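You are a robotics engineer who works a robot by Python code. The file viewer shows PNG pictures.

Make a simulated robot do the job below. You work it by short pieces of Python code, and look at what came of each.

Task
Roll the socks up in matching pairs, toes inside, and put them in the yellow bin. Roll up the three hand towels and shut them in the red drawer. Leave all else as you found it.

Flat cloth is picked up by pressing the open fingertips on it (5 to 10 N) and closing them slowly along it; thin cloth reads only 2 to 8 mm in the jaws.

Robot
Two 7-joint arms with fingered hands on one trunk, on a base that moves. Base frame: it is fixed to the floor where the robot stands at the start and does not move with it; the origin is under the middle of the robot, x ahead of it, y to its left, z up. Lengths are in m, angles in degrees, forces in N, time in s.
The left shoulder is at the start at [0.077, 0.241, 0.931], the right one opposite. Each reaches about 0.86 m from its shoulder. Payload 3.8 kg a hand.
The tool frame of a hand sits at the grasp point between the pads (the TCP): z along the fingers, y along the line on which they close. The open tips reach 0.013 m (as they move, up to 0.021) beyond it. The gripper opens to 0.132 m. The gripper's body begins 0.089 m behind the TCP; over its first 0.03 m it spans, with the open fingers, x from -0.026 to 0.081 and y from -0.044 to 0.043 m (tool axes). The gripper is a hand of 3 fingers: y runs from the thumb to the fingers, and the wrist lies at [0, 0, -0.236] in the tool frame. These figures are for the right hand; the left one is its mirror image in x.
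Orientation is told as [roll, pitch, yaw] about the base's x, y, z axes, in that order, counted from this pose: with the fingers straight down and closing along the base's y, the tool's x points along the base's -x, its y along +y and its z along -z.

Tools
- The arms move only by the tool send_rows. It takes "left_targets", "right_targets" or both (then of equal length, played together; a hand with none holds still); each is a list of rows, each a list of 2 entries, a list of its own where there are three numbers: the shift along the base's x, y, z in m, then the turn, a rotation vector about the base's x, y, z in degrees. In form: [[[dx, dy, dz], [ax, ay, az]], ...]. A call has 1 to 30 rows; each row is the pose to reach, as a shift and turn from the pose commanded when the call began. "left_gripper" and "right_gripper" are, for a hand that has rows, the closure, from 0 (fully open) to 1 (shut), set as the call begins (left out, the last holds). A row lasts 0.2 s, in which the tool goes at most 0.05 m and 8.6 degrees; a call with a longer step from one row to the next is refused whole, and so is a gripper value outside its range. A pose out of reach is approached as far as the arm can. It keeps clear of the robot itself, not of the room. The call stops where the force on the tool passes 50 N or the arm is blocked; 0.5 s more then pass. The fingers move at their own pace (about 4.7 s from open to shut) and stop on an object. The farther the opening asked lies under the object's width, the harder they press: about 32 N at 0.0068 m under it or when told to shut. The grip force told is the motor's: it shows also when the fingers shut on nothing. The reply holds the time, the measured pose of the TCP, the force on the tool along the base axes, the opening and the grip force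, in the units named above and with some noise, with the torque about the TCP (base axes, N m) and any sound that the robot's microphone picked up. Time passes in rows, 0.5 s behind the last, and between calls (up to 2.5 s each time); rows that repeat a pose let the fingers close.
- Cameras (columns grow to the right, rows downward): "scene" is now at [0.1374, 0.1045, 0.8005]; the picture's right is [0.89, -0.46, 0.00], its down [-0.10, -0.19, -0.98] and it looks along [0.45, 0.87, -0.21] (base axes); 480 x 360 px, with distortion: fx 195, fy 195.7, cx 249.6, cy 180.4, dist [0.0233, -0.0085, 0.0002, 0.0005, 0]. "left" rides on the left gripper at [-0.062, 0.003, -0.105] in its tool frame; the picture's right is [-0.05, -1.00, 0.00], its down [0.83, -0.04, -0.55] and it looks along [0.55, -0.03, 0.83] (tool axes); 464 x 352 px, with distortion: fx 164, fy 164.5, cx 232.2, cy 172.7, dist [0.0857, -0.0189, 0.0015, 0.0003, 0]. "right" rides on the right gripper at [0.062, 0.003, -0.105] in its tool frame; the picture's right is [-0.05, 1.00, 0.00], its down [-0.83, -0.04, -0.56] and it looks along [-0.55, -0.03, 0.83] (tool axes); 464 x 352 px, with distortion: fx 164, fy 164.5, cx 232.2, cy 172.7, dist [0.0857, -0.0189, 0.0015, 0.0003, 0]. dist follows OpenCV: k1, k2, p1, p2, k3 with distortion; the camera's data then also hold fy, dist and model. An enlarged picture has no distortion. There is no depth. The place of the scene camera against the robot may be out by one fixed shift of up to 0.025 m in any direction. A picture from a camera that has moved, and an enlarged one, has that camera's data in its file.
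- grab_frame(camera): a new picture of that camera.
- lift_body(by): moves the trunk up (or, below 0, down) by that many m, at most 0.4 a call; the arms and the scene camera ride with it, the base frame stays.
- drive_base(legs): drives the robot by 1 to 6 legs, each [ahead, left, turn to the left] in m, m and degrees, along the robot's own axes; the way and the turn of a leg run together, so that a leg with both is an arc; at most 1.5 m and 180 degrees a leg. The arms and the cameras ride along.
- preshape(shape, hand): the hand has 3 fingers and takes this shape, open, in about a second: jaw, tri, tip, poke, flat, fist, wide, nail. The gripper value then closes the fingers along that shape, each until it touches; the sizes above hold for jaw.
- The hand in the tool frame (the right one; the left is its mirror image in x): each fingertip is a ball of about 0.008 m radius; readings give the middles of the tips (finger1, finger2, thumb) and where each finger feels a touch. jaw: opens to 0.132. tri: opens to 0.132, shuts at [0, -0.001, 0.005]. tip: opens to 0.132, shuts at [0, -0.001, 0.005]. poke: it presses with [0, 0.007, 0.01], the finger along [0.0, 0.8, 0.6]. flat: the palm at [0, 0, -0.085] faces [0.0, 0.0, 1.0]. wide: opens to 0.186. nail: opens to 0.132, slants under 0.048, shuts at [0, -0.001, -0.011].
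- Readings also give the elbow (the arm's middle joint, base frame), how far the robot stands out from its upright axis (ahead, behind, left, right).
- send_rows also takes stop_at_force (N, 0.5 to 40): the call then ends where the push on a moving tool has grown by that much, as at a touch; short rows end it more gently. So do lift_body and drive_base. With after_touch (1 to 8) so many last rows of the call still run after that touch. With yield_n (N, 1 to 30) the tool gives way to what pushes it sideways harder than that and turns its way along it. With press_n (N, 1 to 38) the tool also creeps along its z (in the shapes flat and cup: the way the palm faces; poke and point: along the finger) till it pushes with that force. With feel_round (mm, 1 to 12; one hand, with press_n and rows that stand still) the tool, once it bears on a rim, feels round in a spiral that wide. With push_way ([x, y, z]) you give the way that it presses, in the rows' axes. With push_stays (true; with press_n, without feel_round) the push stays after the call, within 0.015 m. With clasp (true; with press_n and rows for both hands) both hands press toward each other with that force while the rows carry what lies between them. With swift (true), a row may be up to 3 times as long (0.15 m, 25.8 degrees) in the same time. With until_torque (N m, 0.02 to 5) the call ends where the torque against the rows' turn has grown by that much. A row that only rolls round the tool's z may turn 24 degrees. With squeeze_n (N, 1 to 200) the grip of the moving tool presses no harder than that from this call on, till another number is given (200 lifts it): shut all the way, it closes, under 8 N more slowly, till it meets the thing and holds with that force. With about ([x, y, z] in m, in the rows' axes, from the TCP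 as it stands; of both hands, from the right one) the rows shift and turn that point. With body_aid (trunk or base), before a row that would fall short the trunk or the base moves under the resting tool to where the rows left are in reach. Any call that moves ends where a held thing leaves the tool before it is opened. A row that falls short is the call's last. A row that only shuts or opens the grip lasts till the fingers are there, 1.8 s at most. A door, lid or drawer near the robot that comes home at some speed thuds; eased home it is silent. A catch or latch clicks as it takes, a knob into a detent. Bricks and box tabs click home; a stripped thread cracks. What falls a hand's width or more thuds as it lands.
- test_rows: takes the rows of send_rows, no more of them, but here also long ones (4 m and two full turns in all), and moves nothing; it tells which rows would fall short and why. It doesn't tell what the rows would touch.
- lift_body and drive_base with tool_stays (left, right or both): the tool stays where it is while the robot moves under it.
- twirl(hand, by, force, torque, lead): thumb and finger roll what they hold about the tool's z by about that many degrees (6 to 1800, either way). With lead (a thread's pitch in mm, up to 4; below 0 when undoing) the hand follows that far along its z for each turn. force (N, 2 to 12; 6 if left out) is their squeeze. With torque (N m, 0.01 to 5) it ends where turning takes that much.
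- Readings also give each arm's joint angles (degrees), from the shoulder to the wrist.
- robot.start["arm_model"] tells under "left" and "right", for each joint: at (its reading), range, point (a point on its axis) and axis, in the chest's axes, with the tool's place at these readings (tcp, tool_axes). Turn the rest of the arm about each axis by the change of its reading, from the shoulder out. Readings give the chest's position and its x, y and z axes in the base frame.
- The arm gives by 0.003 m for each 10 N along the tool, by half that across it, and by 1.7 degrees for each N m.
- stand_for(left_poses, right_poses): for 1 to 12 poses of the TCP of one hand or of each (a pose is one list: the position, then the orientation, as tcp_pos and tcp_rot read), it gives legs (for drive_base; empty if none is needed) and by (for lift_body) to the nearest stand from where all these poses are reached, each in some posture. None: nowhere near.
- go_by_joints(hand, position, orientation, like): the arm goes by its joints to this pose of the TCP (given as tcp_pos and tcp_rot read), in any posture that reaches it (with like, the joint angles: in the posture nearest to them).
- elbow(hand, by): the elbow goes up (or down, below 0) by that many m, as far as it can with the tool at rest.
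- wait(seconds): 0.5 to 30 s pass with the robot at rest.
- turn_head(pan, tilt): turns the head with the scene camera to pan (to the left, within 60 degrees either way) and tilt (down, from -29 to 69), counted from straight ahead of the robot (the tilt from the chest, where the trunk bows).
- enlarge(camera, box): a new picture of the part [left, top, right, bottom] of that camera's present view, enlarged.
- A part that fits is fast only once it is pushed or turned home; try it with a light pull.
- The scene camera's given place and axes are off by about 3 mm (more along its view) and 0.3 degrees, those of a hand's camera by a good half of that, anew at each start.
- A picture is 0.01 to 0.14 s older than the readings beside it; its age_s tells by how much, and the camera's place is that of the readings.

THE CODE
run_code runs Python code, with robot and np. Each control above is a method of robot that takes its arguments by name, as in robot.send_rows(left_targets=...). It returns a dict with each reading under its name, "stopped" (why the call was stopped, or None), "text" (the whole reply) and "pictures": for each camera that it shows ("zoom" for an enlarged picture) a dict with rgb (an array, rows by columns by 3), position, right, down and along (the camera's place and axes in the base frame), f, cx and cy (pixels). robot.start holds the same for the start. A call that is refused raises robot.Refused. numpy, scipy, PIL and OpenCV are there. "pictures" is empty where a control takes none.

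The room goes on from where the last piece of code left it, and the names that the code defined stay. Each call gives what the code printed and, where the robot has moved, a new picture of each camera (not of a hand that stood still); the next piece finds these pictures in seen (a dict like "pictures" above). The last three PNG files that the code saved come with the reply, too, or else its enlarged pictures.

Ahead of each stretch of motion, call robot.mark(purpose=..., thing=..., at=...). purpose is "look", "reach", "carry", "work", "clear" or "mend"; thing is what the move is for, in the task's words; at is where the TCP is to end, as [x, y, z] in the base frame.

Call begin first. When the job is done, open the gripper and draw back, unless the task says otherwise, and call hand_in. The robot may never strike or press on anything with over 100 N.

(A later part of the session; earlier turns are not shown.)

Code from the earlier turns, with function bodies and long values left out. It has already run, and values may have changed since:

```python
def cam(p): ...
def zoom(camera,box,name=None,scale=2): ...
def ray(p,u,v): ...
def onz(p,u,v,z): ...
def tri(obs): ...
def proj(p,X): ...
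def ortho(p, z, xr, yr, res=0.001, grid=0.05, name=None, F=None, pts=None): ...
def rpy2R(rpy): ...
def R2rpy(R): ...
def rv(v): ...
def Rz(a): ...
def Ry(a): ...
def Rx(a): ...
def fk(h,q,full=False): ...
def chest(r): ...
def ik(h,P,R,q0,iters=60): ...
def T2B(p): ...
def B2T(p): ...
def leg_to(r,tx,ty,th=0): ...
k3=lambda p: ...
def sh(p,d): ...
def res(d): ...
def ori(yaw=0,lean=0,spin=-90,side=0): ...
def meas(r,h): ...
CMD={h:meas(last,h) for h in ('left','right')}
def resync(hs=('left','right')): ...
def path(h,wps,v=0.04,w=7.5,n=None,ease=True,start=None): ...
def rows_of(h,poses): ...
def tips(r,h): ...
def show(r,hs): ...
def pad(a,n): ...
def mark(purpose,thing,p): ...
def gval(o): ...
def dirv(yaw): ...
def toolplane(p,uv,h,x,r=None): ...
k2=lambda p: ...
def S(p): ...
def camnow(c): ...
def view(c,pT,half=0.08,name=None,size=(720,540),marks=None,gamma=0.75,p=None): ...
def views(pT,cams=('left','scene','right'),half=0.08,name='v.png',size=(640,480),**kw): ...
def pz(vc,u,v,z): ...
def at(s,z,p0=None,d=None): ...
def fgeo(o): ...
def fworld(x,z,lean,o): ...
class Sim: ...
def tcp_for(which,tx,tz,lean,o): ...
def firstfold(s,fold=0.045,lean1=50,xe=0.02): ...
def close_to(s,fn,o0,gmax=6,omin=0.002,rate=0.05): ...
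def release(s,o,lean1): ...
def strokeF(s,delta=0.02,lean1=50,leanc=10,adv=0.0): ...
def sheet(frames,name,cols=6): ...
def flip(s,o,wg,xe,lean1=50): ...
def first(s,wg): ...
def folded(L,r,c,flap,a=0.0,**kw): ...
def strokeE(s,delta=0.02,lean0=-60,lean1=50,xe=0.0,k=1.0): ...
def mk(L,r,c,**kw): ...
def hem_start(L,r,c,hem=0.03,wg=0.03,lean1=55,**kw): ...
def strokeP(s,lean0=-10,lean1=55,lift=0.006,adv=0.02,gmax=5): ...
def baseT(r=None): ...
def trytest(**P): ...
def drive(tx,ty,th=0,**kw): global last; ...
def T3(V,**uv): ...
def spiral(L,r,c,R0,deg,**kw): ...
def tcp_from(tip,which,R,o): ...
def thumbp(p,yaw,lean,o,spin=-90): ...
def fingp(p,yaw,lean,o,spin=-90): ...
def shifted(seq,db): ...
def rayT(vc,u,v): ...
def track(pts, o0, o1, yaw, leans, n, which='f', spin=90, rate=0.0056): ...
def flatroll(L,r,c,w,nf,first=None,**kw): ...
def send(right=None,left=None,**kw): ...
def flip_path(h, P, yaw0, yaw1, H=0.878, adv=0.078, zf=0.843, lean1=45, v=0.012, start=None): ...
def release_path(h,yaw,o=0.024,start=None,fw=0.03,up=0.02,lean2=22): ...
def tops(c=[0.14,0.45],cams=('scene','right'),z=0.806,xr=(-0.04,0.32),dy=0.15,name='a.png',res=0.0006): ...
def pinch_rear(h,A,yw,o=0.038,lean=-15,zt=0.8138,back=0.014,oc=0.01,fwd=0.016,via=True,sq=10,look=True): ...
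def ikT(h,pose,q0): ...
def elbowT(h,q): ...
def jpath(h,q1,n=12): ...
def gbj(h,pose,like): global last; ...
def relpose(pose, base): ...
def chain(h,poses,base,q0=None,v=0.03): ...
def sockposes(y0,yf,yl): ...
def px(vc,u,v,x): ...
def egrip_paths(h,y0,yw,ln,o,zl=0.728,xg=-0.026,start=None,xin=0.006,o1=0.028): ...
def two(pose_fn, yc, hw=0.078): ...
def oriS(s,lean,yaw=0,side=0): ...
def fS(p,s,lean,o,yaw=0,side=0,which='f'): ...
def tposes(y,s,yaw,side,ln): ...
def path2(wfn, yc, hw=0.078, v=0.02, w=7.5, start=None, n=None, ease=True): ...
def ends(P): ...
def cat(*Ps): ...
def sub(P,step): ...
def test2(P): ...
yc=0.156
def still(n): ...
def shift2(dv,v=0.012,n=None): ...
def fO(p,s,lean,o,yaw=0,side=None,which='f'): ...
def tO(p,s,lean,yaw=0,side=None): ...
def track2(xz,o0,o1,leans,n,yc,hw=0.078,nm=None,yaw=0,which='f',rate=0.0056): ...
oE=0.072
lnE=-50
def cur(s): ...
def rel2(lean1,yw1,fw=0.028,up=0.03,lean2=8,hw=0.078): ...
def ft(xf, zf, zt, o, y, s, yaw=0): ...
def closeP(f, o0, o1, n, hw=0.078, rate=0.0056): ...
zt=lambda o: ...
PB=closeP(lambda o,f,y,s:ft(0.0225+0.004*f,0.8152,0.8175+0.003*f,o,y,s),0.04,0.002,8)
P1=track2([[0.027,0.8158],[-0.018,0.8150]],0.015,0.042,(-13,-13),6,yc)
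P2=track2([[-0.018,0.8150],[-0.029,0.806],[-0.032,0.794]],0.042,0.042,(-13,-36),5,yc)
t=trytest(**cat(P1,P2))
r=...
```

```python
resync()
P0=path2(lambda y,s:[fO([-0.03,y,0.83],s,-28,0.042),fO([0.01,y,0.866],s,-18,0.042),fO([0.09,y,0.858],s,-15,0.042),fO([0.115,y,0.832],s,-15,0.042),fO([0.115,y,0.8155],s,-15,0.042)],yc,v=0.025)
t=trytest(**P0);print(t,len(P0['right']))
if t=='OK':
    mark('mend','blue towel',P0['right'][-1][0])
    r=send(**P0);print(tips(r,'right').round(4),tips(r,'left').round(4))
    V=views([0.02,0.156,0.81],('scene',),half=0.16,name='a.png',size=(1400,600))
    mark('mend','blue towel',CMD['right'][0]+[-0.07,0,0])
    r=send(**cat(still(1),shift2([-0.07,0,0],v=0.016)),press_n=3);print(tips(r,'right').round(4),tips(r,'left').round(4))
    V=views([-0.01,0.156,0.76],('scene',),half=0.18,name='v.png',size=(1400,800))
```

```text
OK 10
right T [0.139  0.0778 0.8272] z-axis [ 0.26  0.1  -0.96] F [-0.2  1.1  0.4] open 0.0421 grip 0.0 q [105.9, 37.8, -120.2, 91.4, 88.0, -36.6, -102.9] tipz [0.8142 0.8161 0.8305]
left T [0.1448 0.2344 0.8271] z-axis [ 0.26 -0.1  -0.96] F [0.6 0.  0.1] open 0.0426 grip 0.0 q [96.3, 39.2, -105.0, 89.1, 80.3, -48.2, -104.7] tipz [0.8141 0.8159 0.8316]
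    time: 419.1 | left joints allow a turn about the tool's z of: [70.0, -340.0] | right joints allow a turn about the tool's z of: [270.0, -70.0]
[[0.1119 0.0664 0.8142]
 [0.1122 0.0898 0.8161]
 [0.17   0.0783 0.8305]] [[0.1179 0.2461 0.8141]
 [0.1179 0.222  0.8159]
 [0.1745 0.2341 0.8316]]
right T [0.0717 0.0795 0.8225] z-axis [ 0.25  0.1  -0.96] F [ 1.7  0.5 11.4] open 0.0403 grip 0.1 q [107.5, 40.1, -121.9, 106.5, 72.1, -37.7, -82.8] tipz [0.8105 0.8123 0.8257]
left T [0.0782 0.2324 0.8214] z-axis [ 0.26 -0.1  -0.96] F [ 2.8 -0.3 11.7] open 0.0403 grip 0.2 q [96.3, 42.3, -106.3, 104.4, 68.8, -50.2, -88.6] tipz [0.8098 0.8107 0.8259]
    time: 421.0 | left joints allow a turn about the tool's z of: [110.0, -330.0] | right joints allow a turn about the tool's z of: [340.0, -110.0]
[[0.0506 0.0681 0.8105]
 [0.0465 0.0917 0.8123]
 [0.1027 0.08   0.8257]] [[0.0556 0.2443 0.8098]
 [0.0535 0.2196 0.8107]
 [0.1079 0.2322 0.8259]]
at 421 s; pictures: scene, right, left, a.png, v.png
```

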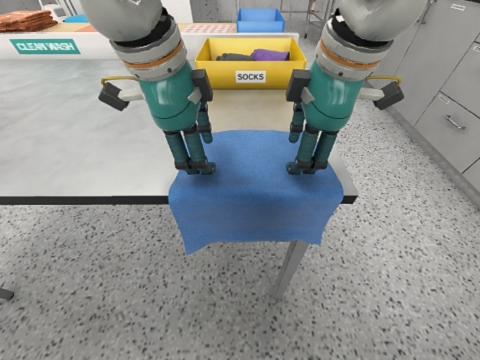

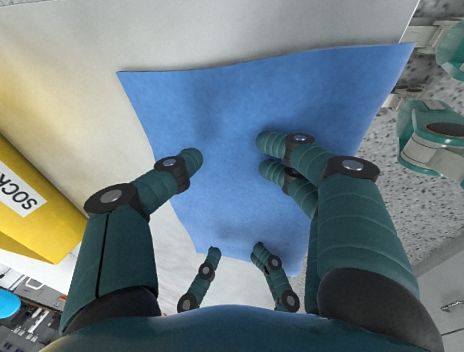

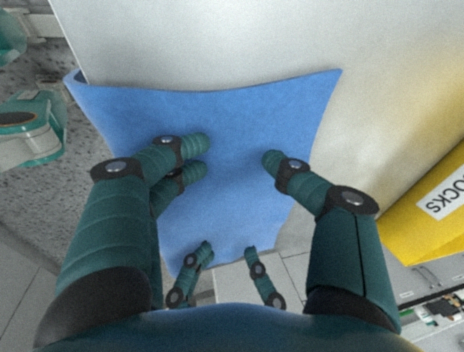

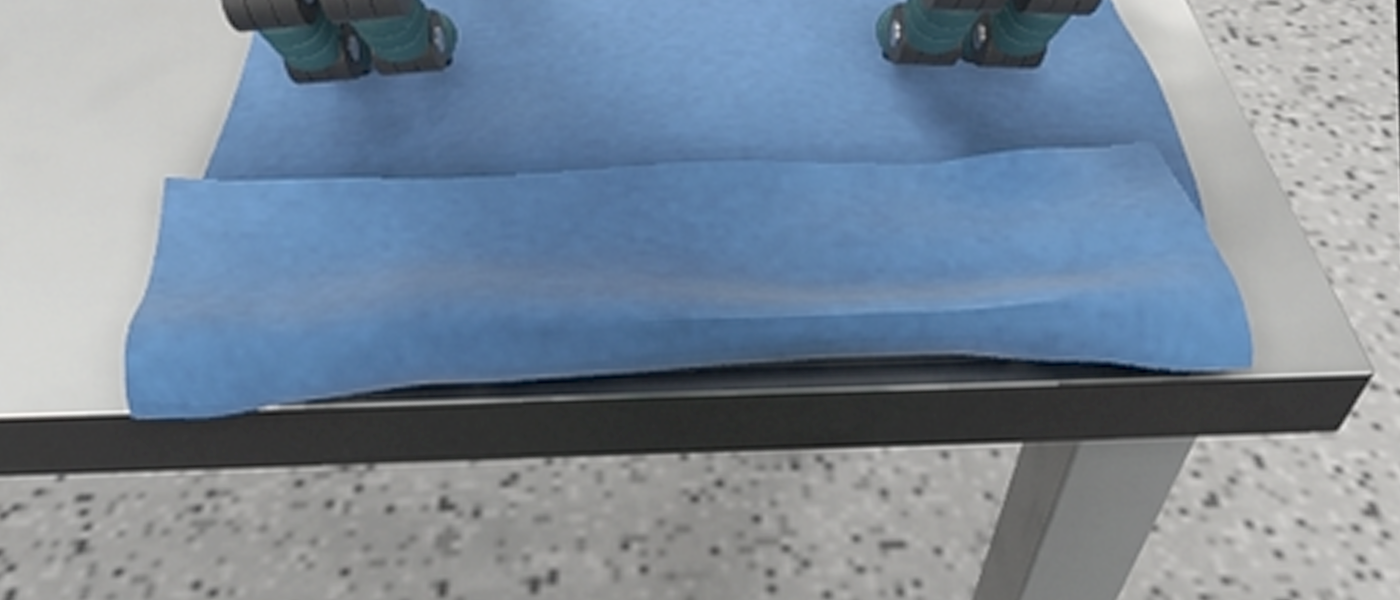

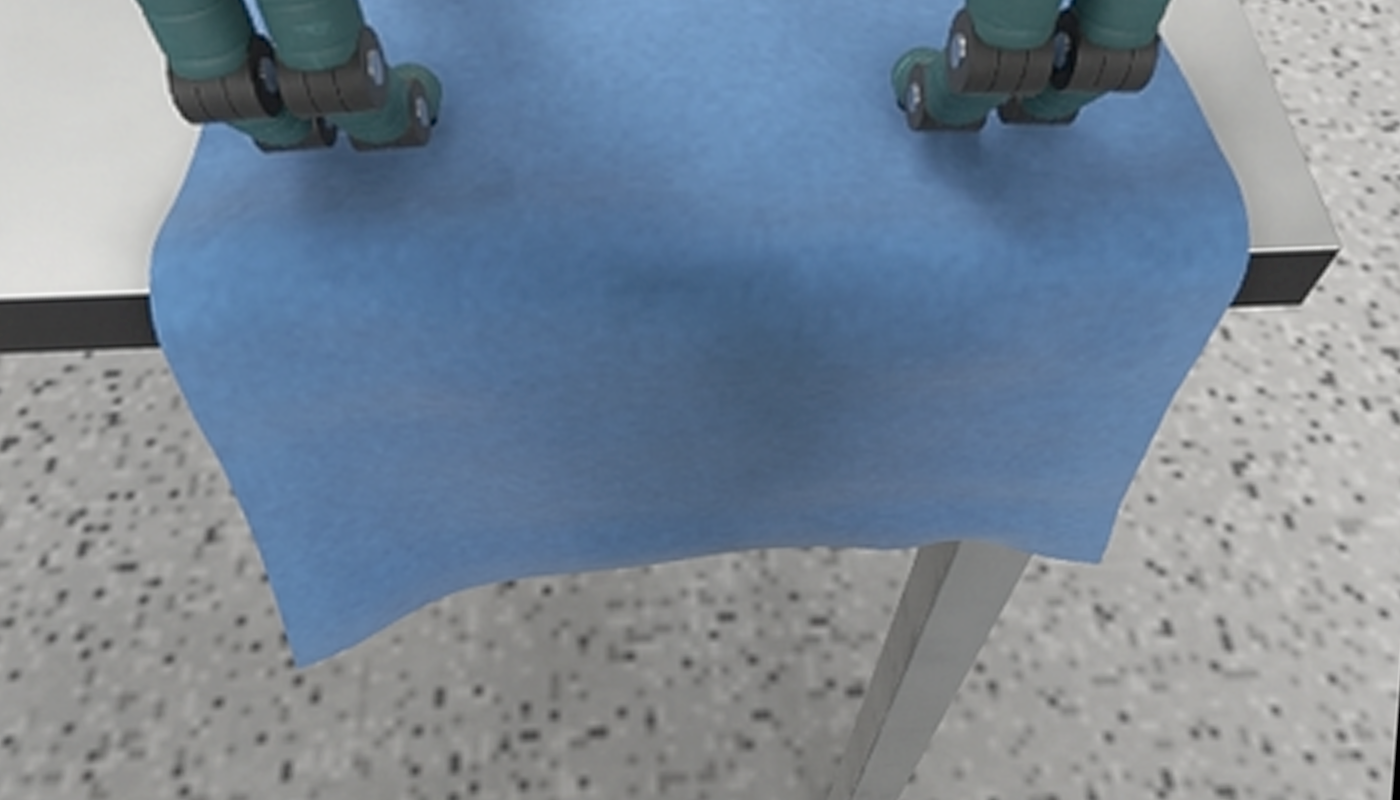

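```python
resync()
P=path2(lambda y,s:[(CMD['right' if s<0 else 'left'][0]+[0.02,-s*(-0.0015),0.0005],None),(CMD['right' if s<0 else 'left'][0]+[0.113,s*0.0015,0.0005],None)],yc,v=0.018)
t=trytest(**P);print(t)
if t=='OK':
    r=send(**P);print(tips(r,'right').round(4),tips(r,'left').round(4))
    tops([0.12,0.156],('scene',),z=0.805,xr=(-0.06,0.32),dy=0.17,name='a.png',res=0.0005)
    V=views([-0.01,0.156,0.79],('scene',),half=0.18,name='v.png',size=(1400,500))
```

```text
OK
right T [0.1831 0.0782 0.825 ] z-axis [ 0.25  0.1  -0.96] F [-2.   0.9  8.5] open 0.0409 grip 0.0 q [101.8, 35.0, -115.9, 78.3, 96.8, -39.9, -117.1] tipz [0.8125 0.8142 0.8282]
left T [0.1886 0.2347 0.8233] z-axis [ 0.26 -0.1  -0.96] F [-0.7 -0.5  8.3] open 0.0409 grip 0.1 q [93.5, 35.1, -101.5, 75.6, 86.6, -49.7, -117.0] tipz [0.8109 0.8124 0.8278]
    time: 425.8 | left joints allow a turn about the tool's z of: [50.0, -290.0] | right joints allow a turn about the tool's z of: [310.0, -50.0]
[[0.1581 0.0664 0.8125]
 [0.1558 0.0908 0.8142]
 [0.2141 0.0787 0.8282]] [[0.1654 0.2464 0.8109]
 [0.1619 0.2222 0.8124]
 [0.2183 0.2345 0.8278]]
at 426 s; pictures: scene, right, left, a.png, v.png
```

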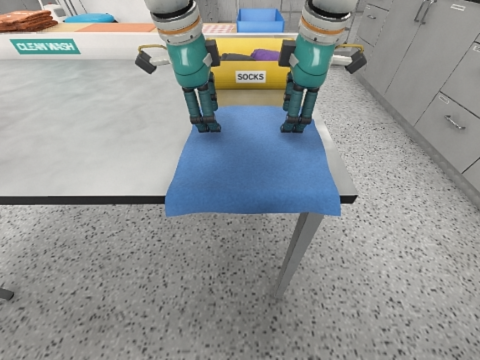

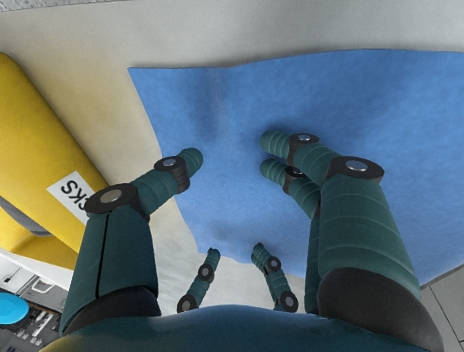

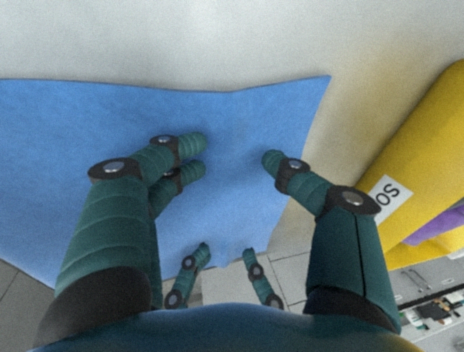

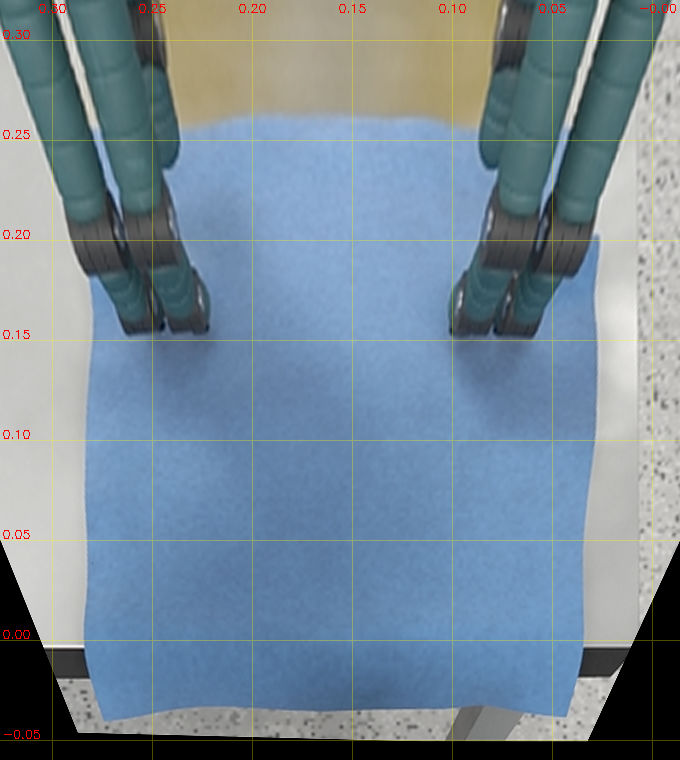

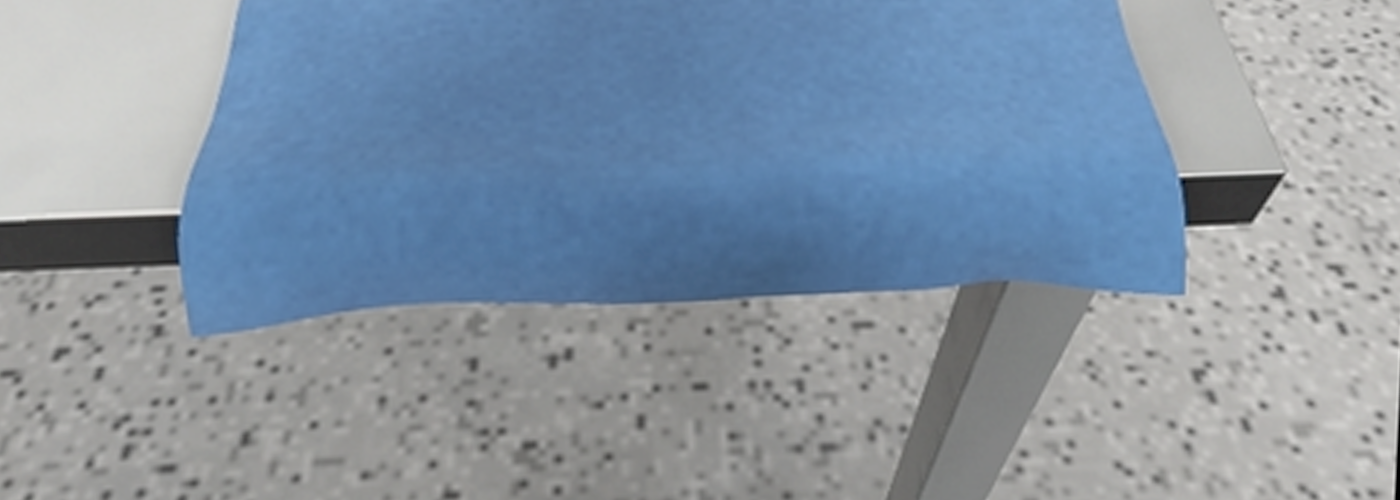

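```python
resync()
PA=path2(lambda y,s:[fO([0.15,y,0.832],s,-16,0.05),fO([0.06,y,0.84],s,-20,0.06),fO([-0.018,y,0.829],s,-29,oE),fO([-0.05,y,0.80],s,-42,oE),fO([-0.049,y,0.769],s,-48,oE),fO([-0.032,y,0.761],s,lnE,oE),fO([-0.0135,y,0.763],s,lnE,oE)],yc,v=0.024)
PB=track2([[-0.0135,0.763],[-0.0145,0.785],[-0.017,0.802]],oE,0.0,(lnE,lnE),15,yc,nm=9)
t=test2(cat(PA,PB));print(t,len(PA['right']))
if t=='OK':
    mark('reach','blue towel',PB['right'][-1][0])
    r=send(**PA,rg=gval(oE),lg=gval(oE),quiet=True)
    r=send(**PB,rg=1.0,lg=1.0,squeeze_n=12)
    V=views([-0.015,0.156,0.81],half=0.13,name='a.png')
```

```text
OK 14
right T [-0.0192  0.0781  0.811 ] z-axis [ 0.76  0.11 -0.64] F [-0.3  0.5  0. ] open 0.0 grip 11.7 q [89.8, 29.7, -126.3, 132.0, 6.9, -92.9, -35.0] tipz [0.8021 0.8051 0.8178]
left T [-0.013   0.2345  0.8098] z-axis [ 0.76 -0.11 -0.64] F [ 0.5 -0.1  0.3] open 0.0 grip 11.9 q [82.6, 32.3, -117.7, 129.9, 5.2, -93.4, -45.2] tipz [0.7998 0.8012 0.8153]
    time: 433.2 | left joints allow a turn about the tool's z of: [170.0, -300.0] | right joints allow a turn about the tool's z of: [330.0, -170.0]
at 433 s; pictures: scene, right, left, a.png
```

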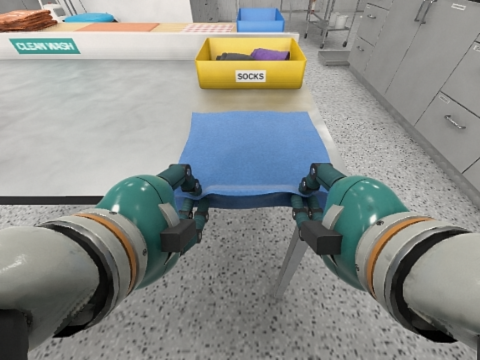

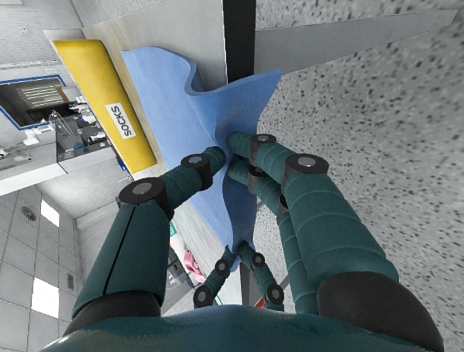

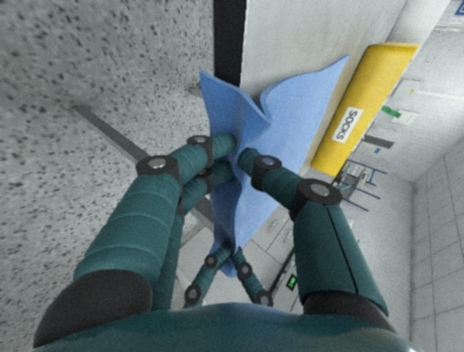

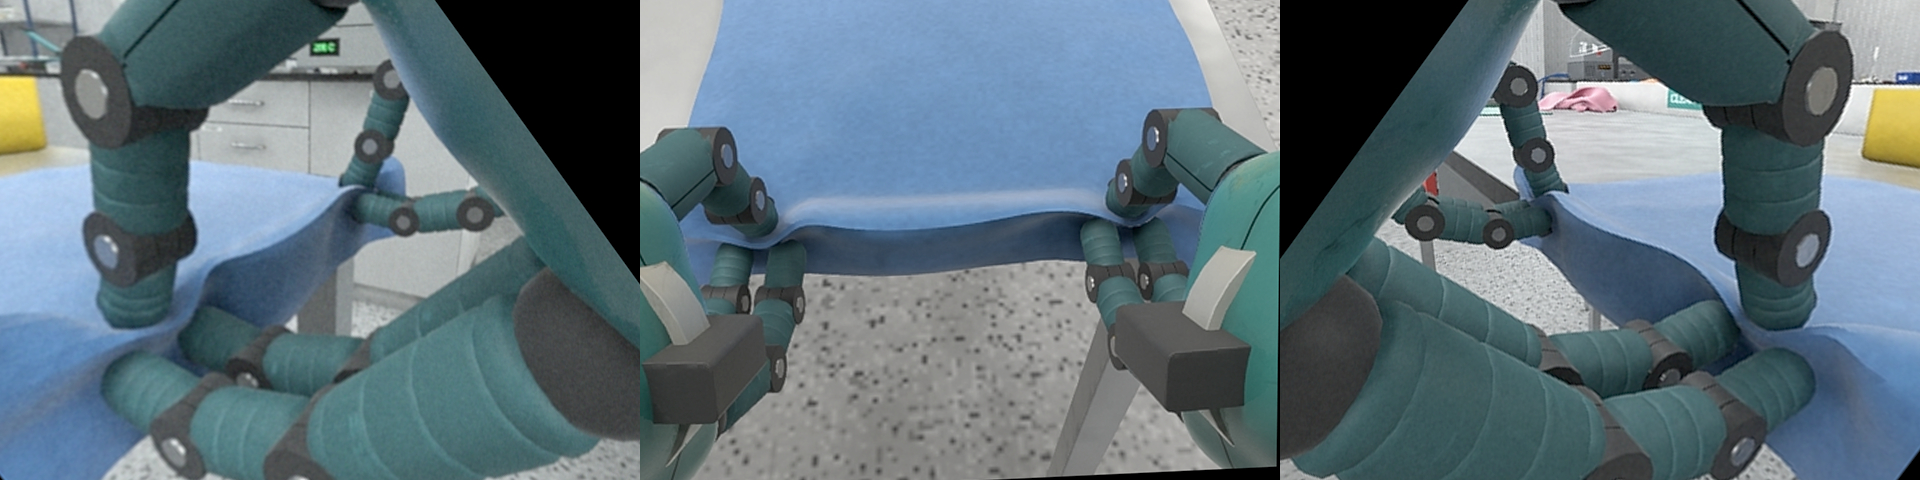

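```python
resync()
PA=track2([[-0.017,0.802],[-0.03,0.79],[-0.036,0.765],[-0.03,0.738]],0.0,0.095,(lnE,lnE),17,yc)
t=trytest(**PA);print(t)
if t=='OK':
    mark('mend','blue towel',PA['right'][-1][0])
    r=send(**PA,rg=gval(0.095),lg=gval(0.095));print(tips(r,'right').round(4),tips(r,'left').round(4))
    VL=views([-0.012,0.28,0.77],('scene','left'),half=0.06,name='a.png',size=(800,600))
    VR=views([-0.012,0.035,0.77],('scene','right'),half=0.06,name='b.png',size=(800,600))
    tops([0.12,0.156],('scene',),z=0.805,xr=(-0.08,0.32),dy=0.17,name='v.png',res=0.0005)
```

```text
OK
right T [-0.0011  0.077   0.7832] z-axis [ 0.76  0.1  -0.64] F [-0.2  0.3 -0.1] open 0.0927 grip 0.0 q [87.7, 29.0, -127.5, 125.5, 5.3, -88.2, -35.4] tipz [0.737  0.7386 0.8243]
left T [0.0049 0.2342 0.7818] z-axis [ 0.76 -0.1  -0.64] F [ 0.9 -0.1 -0.1] open 0.0922 grip 0.0 q [81.4, 31.1, -118.8, 123.3, 4.9, -88.4, -44.8] tipz [0.7347 0.7374 0.8227]
    time: 437.3 | left joints allow a turn about the tool's z of: [170.0, -300.0] | right joints allow a turn about the tool's z of: [330.0, -160.0]
[[-0.0322  0.0654  0.737 ]
 [-0.0336  0.0889  0.7386]
 [ 0.038   0.0773  0.8243]] [[-0.0243  0.2464  0.7347]
 [-0.0284  0.2219  0.7374]
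 [ 0.0439  0.2329  0.8227]]
at 437 s; pictures: scene, right, left, a.png, b.png, v.png
```

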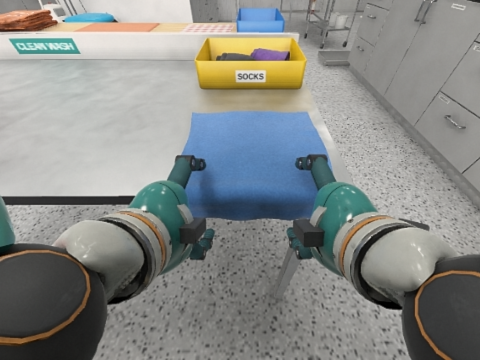

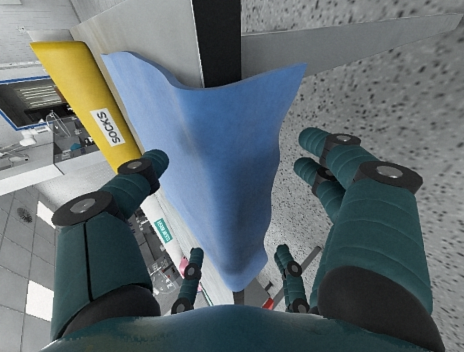

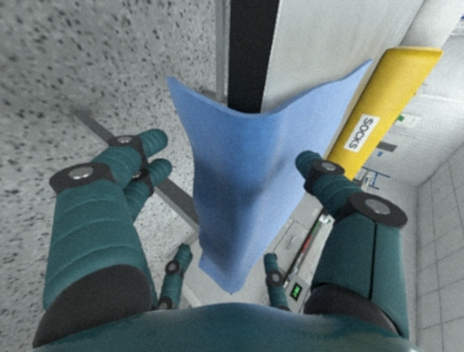

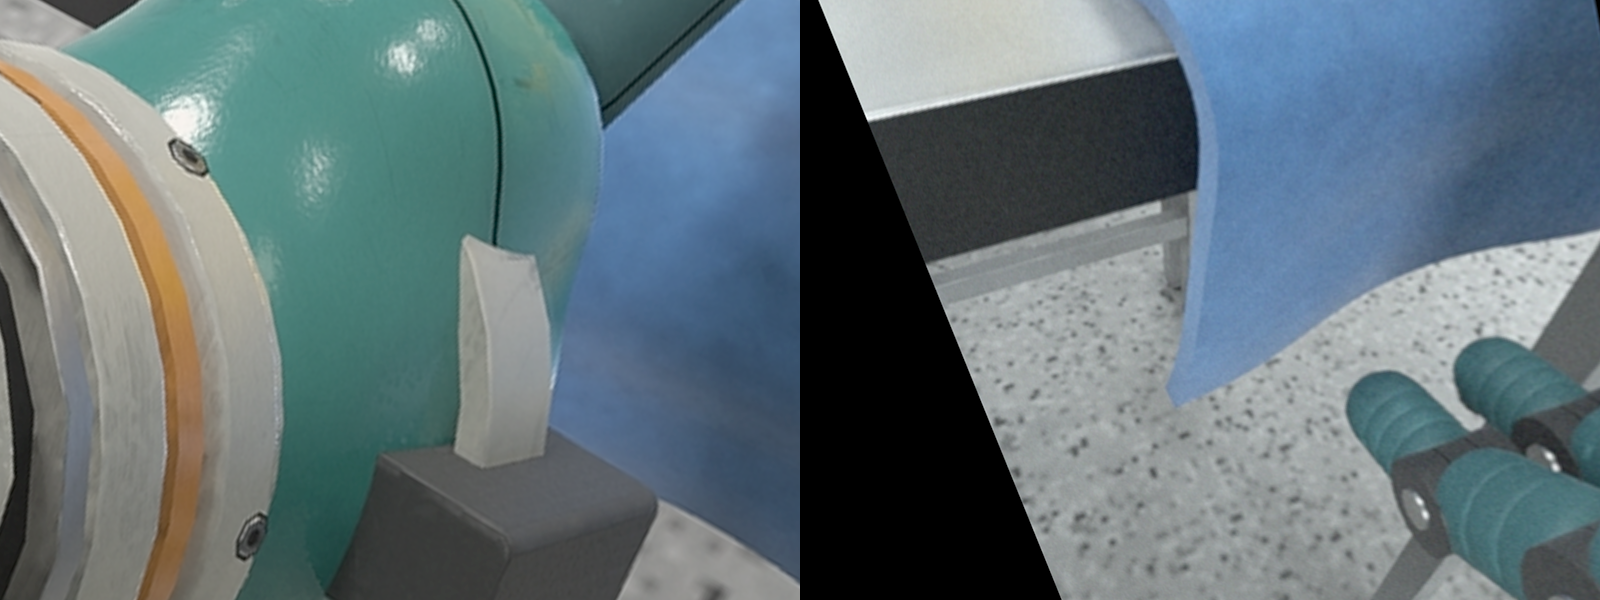

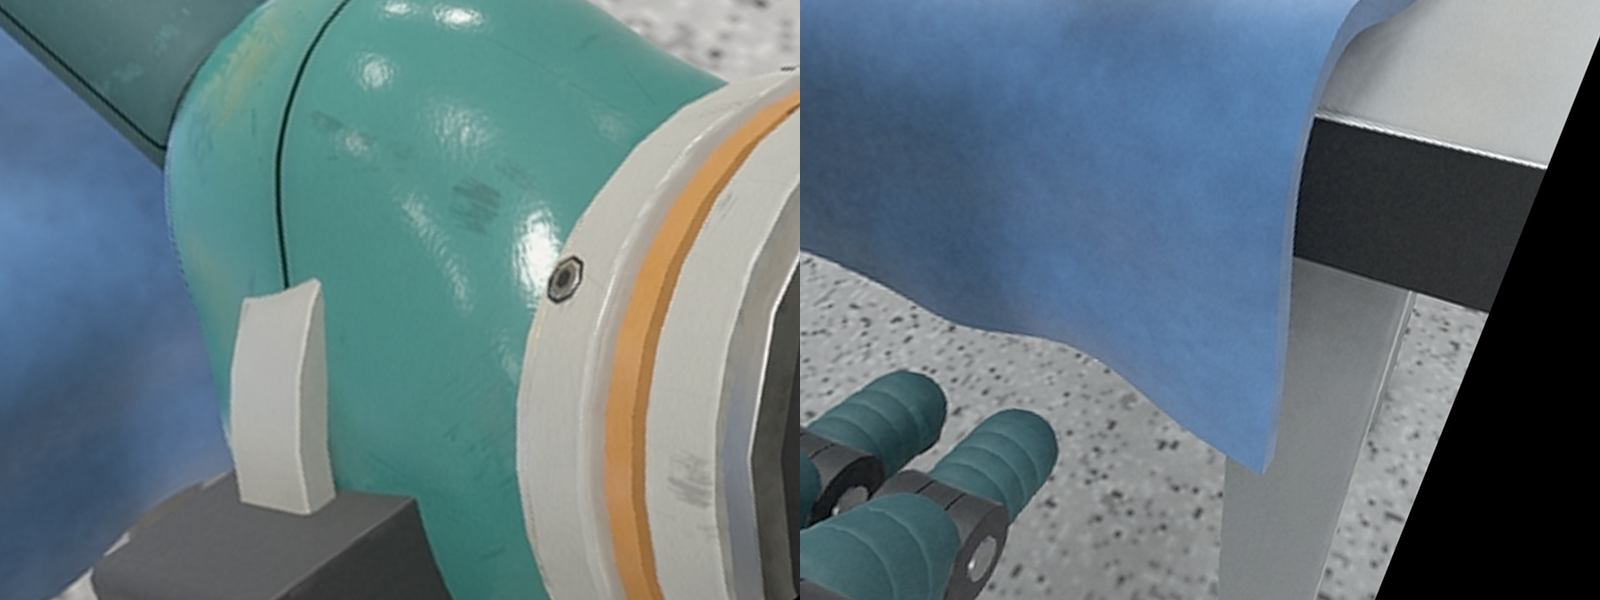

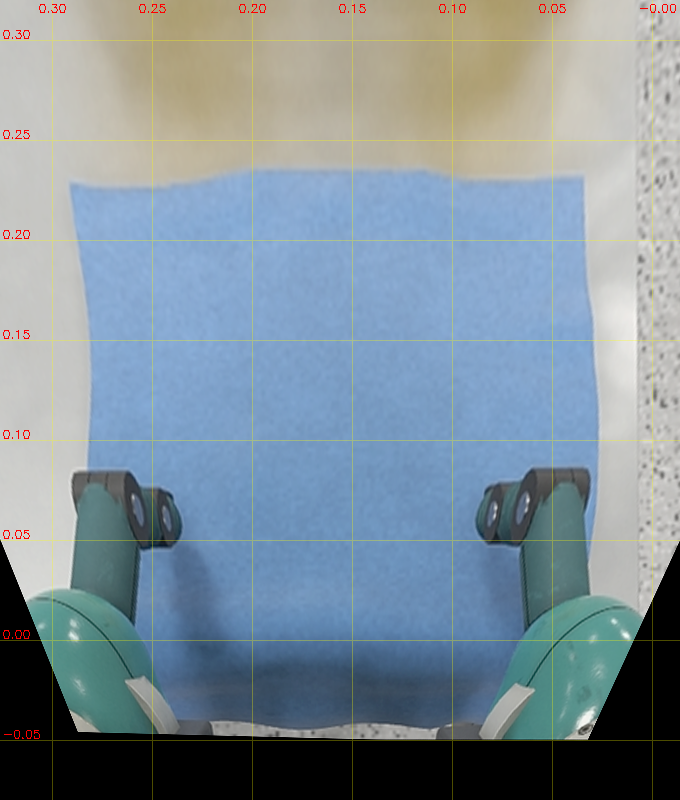

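```python
resync()
o_=0.094
P=path2(lambda y,s:[fO([0.041,y,0.8112],s,lnE,o_,which='t')],yc,n=2)
P2=path2(lambda y,s:[fO([0.069,y,0.8112],s,lnE,o_,which='t')],yc,v=0.01,start=ends(P))
P3=path2(lambda y,s:[fO([0.069,y,0.825],s,lnE,o_,which='t')],yc,n=2,start=ends(P2))
t=trytest(**cat(P,P2,P3));print(t)
if t=='OK':
    r=send(**cat(P,P2));print(tips(r,'right').round(4),tips(r,'left').round(4))
    tops([0.12,0.156],('scene',),z=0.805,xr=(-0.08,0.32),dy=0.17,name='v.png',res=0.0005)
```

```text
OK
right T [0.0278 0.077  0.7711] z-axis [ 0.76  0.1  -0.64] F [-0.4  0.7  0.4] open 0.0927 grip 0.0 q [88.3, 29.4, -127.8, 119.9, 5.4, -81.9, -35.7] tipz [0.7249 0.7265 0.8119]
left T [0.0327 0.2345 0.771 ] z-axis [ 0.77 -0.11 -0.63] F [ 0.1 -0.3  1.4] open 0.0945 grip 0.1 q [81.5, 31.9, -118.9, 118.1, 3.6, -82.5, -45.3] tipz [0.7235 0.7263 0.8124]
    time: 438.9 | left joints allow a turn about the tool's z of: [160.0, -300.0] | right joints allow a turn about the tool's z of: [330.0, -160.0]
[[-0.0033  0.0654  0.7249]
 [-0.0047  0.0889  0.7265]
 [ 0.067   0.0771  0.8119]] [[ 4.100e-03  2.466e-01  7.235e-01]
 [-3.000e-04  2.221e-01  7.263e-01]
 [ 7.220e-02  2.340e-01  8.124e-01]]
at 439 s; pictures: scene, right, left, v.png
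```

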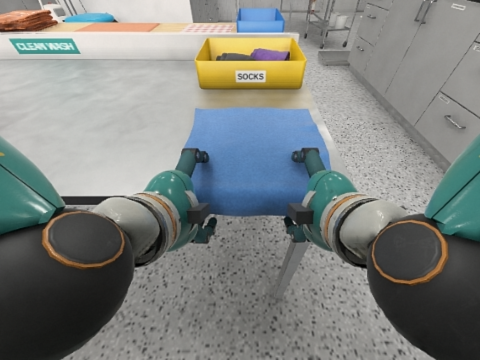

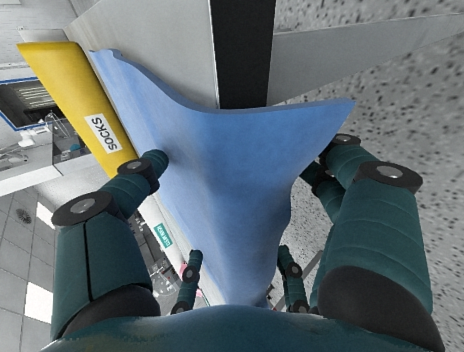

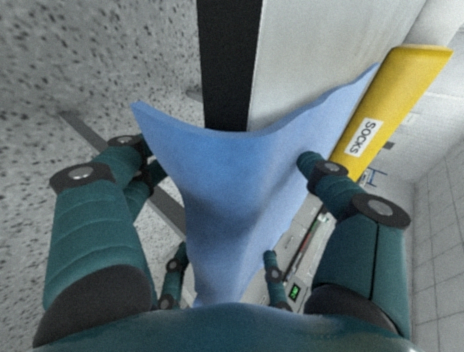

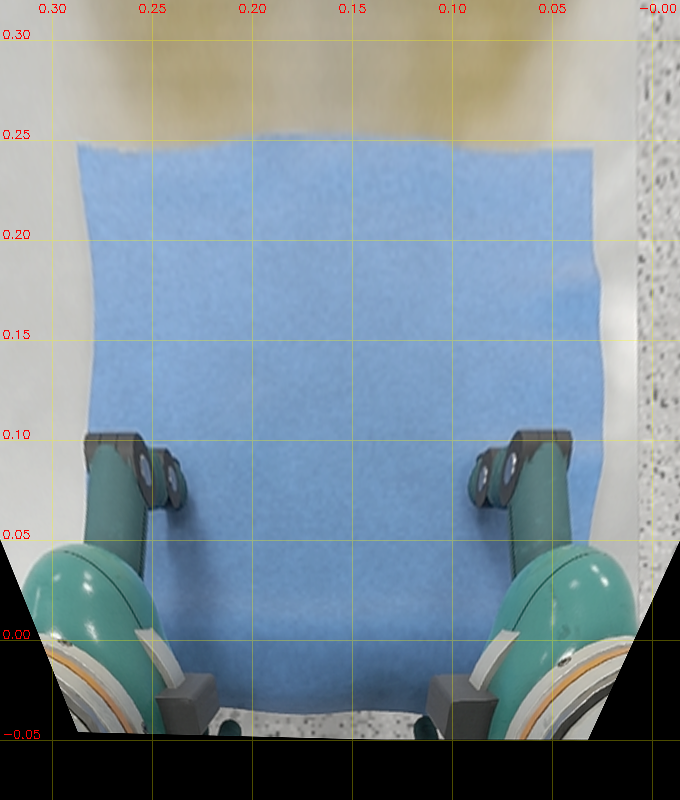

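```python
resync()
PB=track2([[-0.001,0.725],[-0.002,0.752],[-0.011,0.768],[-0.022,0.785],[-0.0255,0.802]],o_,0.03,(lnE,lnE),12,yc,nm=12)
t=trytest(**PB);print(t)
if t=='OK':
    mark('reach','blue towel',PB['right'][-1][0])
    r=send(**path2(lambda y,s:[fO([-0.001,y,0.732],s,lnE,o_)],yc,n=1),quiet=True)
    PB=track2([[-0.001,0.732],[-0.002,0.752],[-0.011,0.768],[-0.022,0.785],[-0.0255,0.802]],o_,0.03,(lnE,lnE),12,yc,nm=11)
    r=send(**PB,rg=gval(0.03),lg=gval(0.03));print(tips(r,'right').round(4),tips(r,'left').round(4))
    V=views([-0.015,0.156,0.81],half=0.13,name='a.png')
```

```text
OK
right T [-0.0179  0.0781  0.8229] z-axis [ 0.77  0.1  -0.63] F [-0.4 -0.2 -0.1] open 0.0299 grip 0.0 q [91.0, 30.0, -126.1, 133.2, 7.7, -93.2, -34.9] tipz [0.8012 0.8023 0.8387]
left T [-0.0107  0.2345  0.8198] z-axis [ 0.76 -0.11 -0.64] F [ 0.4 -0.4 -0.3] open 0.0306 grip 0.1 q [84.3, 32.7, -117.6, 130.9, 7.0, -92.8, -44.6] tipz [0.7981 0.8001 0.8358]
    time: 444.4 | left joints allow a turn about the tool's z of: [170.0, -300.0] | right joints allow a turn about the tool's z of: [330.0, -170.0]
[[-2.820e-02  6.640e-02  8.012e-01]
 [-2.970e-02  9.070e-02  8.023e-01]
 [ 2.000e-04  7.860e-02  8.387e-01]] [[-0.0214  0.2457  0.7981]
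 [-0.0222  0.2222  0.8001]
 [ 0.0072  0.2337  0.8358]]
at 445 s; pictures: scene, right, left, a.png
```

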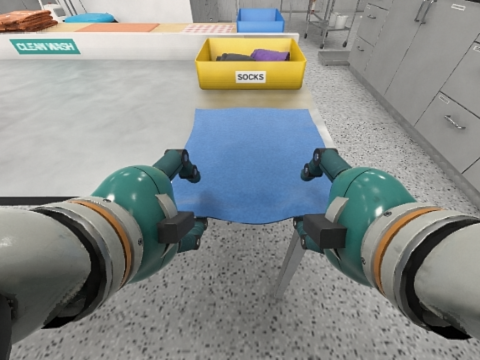

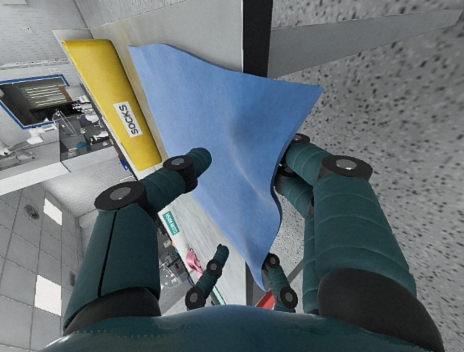

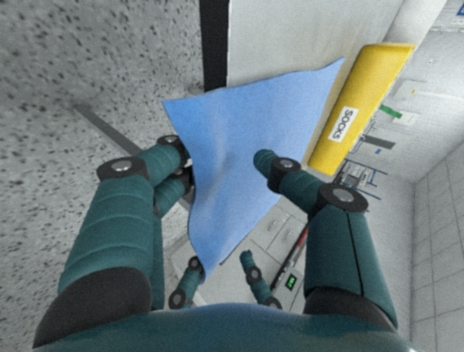

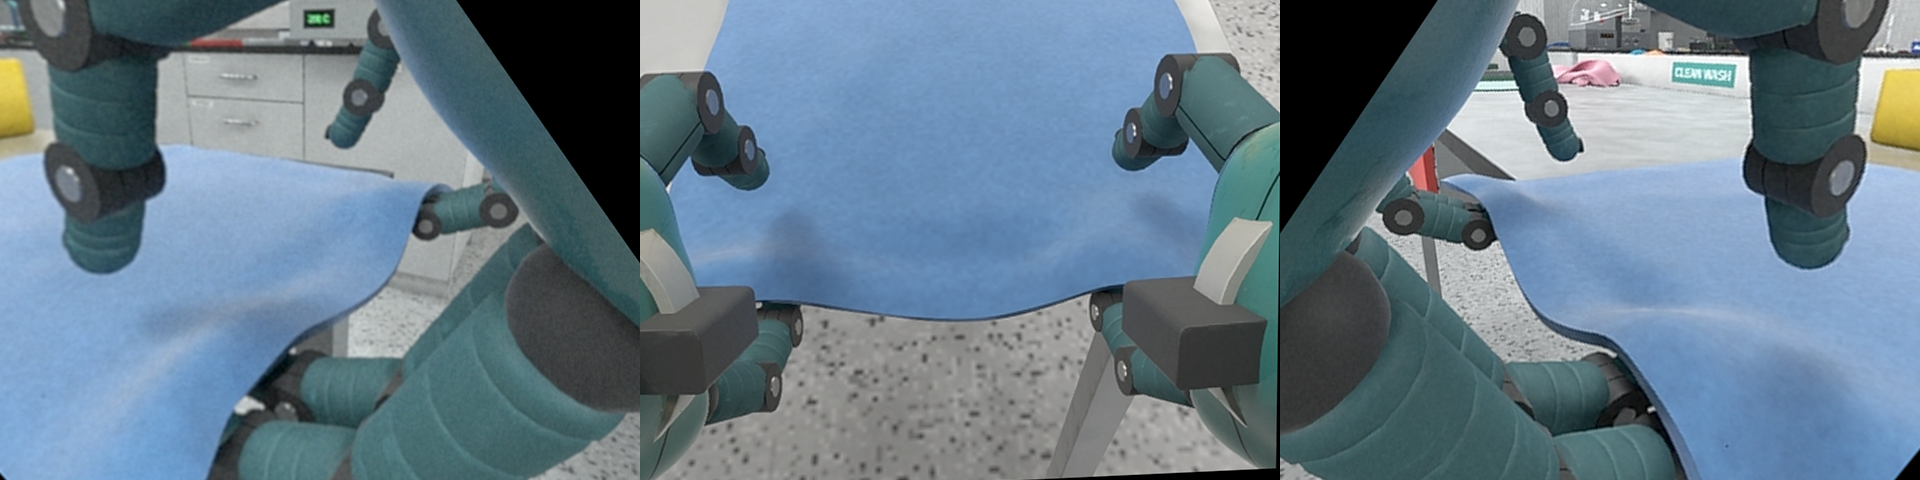

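```python
PB=track2([[-0.0255,0.802],[-0.0265,0.804]],0.03,0.0,(lnE,lnE),7,yc)
PF=path2(lambda y,s:[tO([-0.013,y,0.823],s,-38),tO([0.004,y,0.832],s,-10),tO([0.022,y,0.836],s,18,-2),tO([0.036,y,0.833],s,38,-4),tO([0.043,y,0.831],s,46,-5)],yc,v=0.013,w=8,start=ends(PB))
t=trytest(**cat(PB,PF));print(t,len(PF['right']))
if t=='OK':
    r=send(**PB,rg=1.0,lg=1.0,squeeze_n=12)
    mark('work','blue towel',PF['right'][-1][0])
    r=send(**PF)
    V=views([0.04,0.156,0.82],('scene',),half=0.16,name='v.png',size=(1400,600))
    Va=views([0.035,0.078,0.82],('left','right'),half=0.06,name='a.png',size=(900,600))
    Vb=views([0.035,0.234,0.82],('right','left'),half=0.06,name='b.png',size=(900,600))
```

```text
OK 14
right T [-0.0283  0.0779  0.8137] z-axis [ 0.77  0.1  -0.63] F [-0.1  0.1  0.2] open 0.0 grip 12.3 q [89.1, 28.6, -126.8, 133.1, 6.5, -95.2, -34.3] tipz [0.8044 0.8063 0.8167]
left T [-0.0217  0.2346  0.8104] z-axis [ 0.76 -0.11 -0.64] F [ 0.4 -0.5  0. ] open 0.0 grip 2.4 q [82.6, 31.3, -118.5, 130.8, 5.4, -94.6, -43.9] tipz [0.7995 0.8023 0.8128]
    time: 446.4 | left joints allow a turn about the tool's z of: [180.0, -300.0] | right joints allow a turn about the tool's z of: [330.0, -170.0]
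right T [0.0394 0.0785 0.8314] z-axis [-0.7   0.17 -0.69] F [-1.1  1.   0.5] open 0.0 grip 12.0 q [86.8, 21.1, -104.3, 37.5, 141.0, -98.3, -147.2] tipz [0.83   0.8329 0.8238]
left T [0.0463 0.2342 0.8286] z-axis [-0.71 -0.17 -0.69] F [0.3 0.1 0. ] open 0.0 grip 12.1 q [83.6, 14.3, -94.7, 24.8, 132.0, -104.9, -148.5] tipz [0.8267 0.8305 0.8206]
    time: 449.9 | left joints allow a turn about the tool's z of: [20.0, -320.0] | right joints allow a turn about the tool's z of: [320.0, -30.0]
at 450 s; pictures: scene, right, left, v.png, a.png, b.png
```

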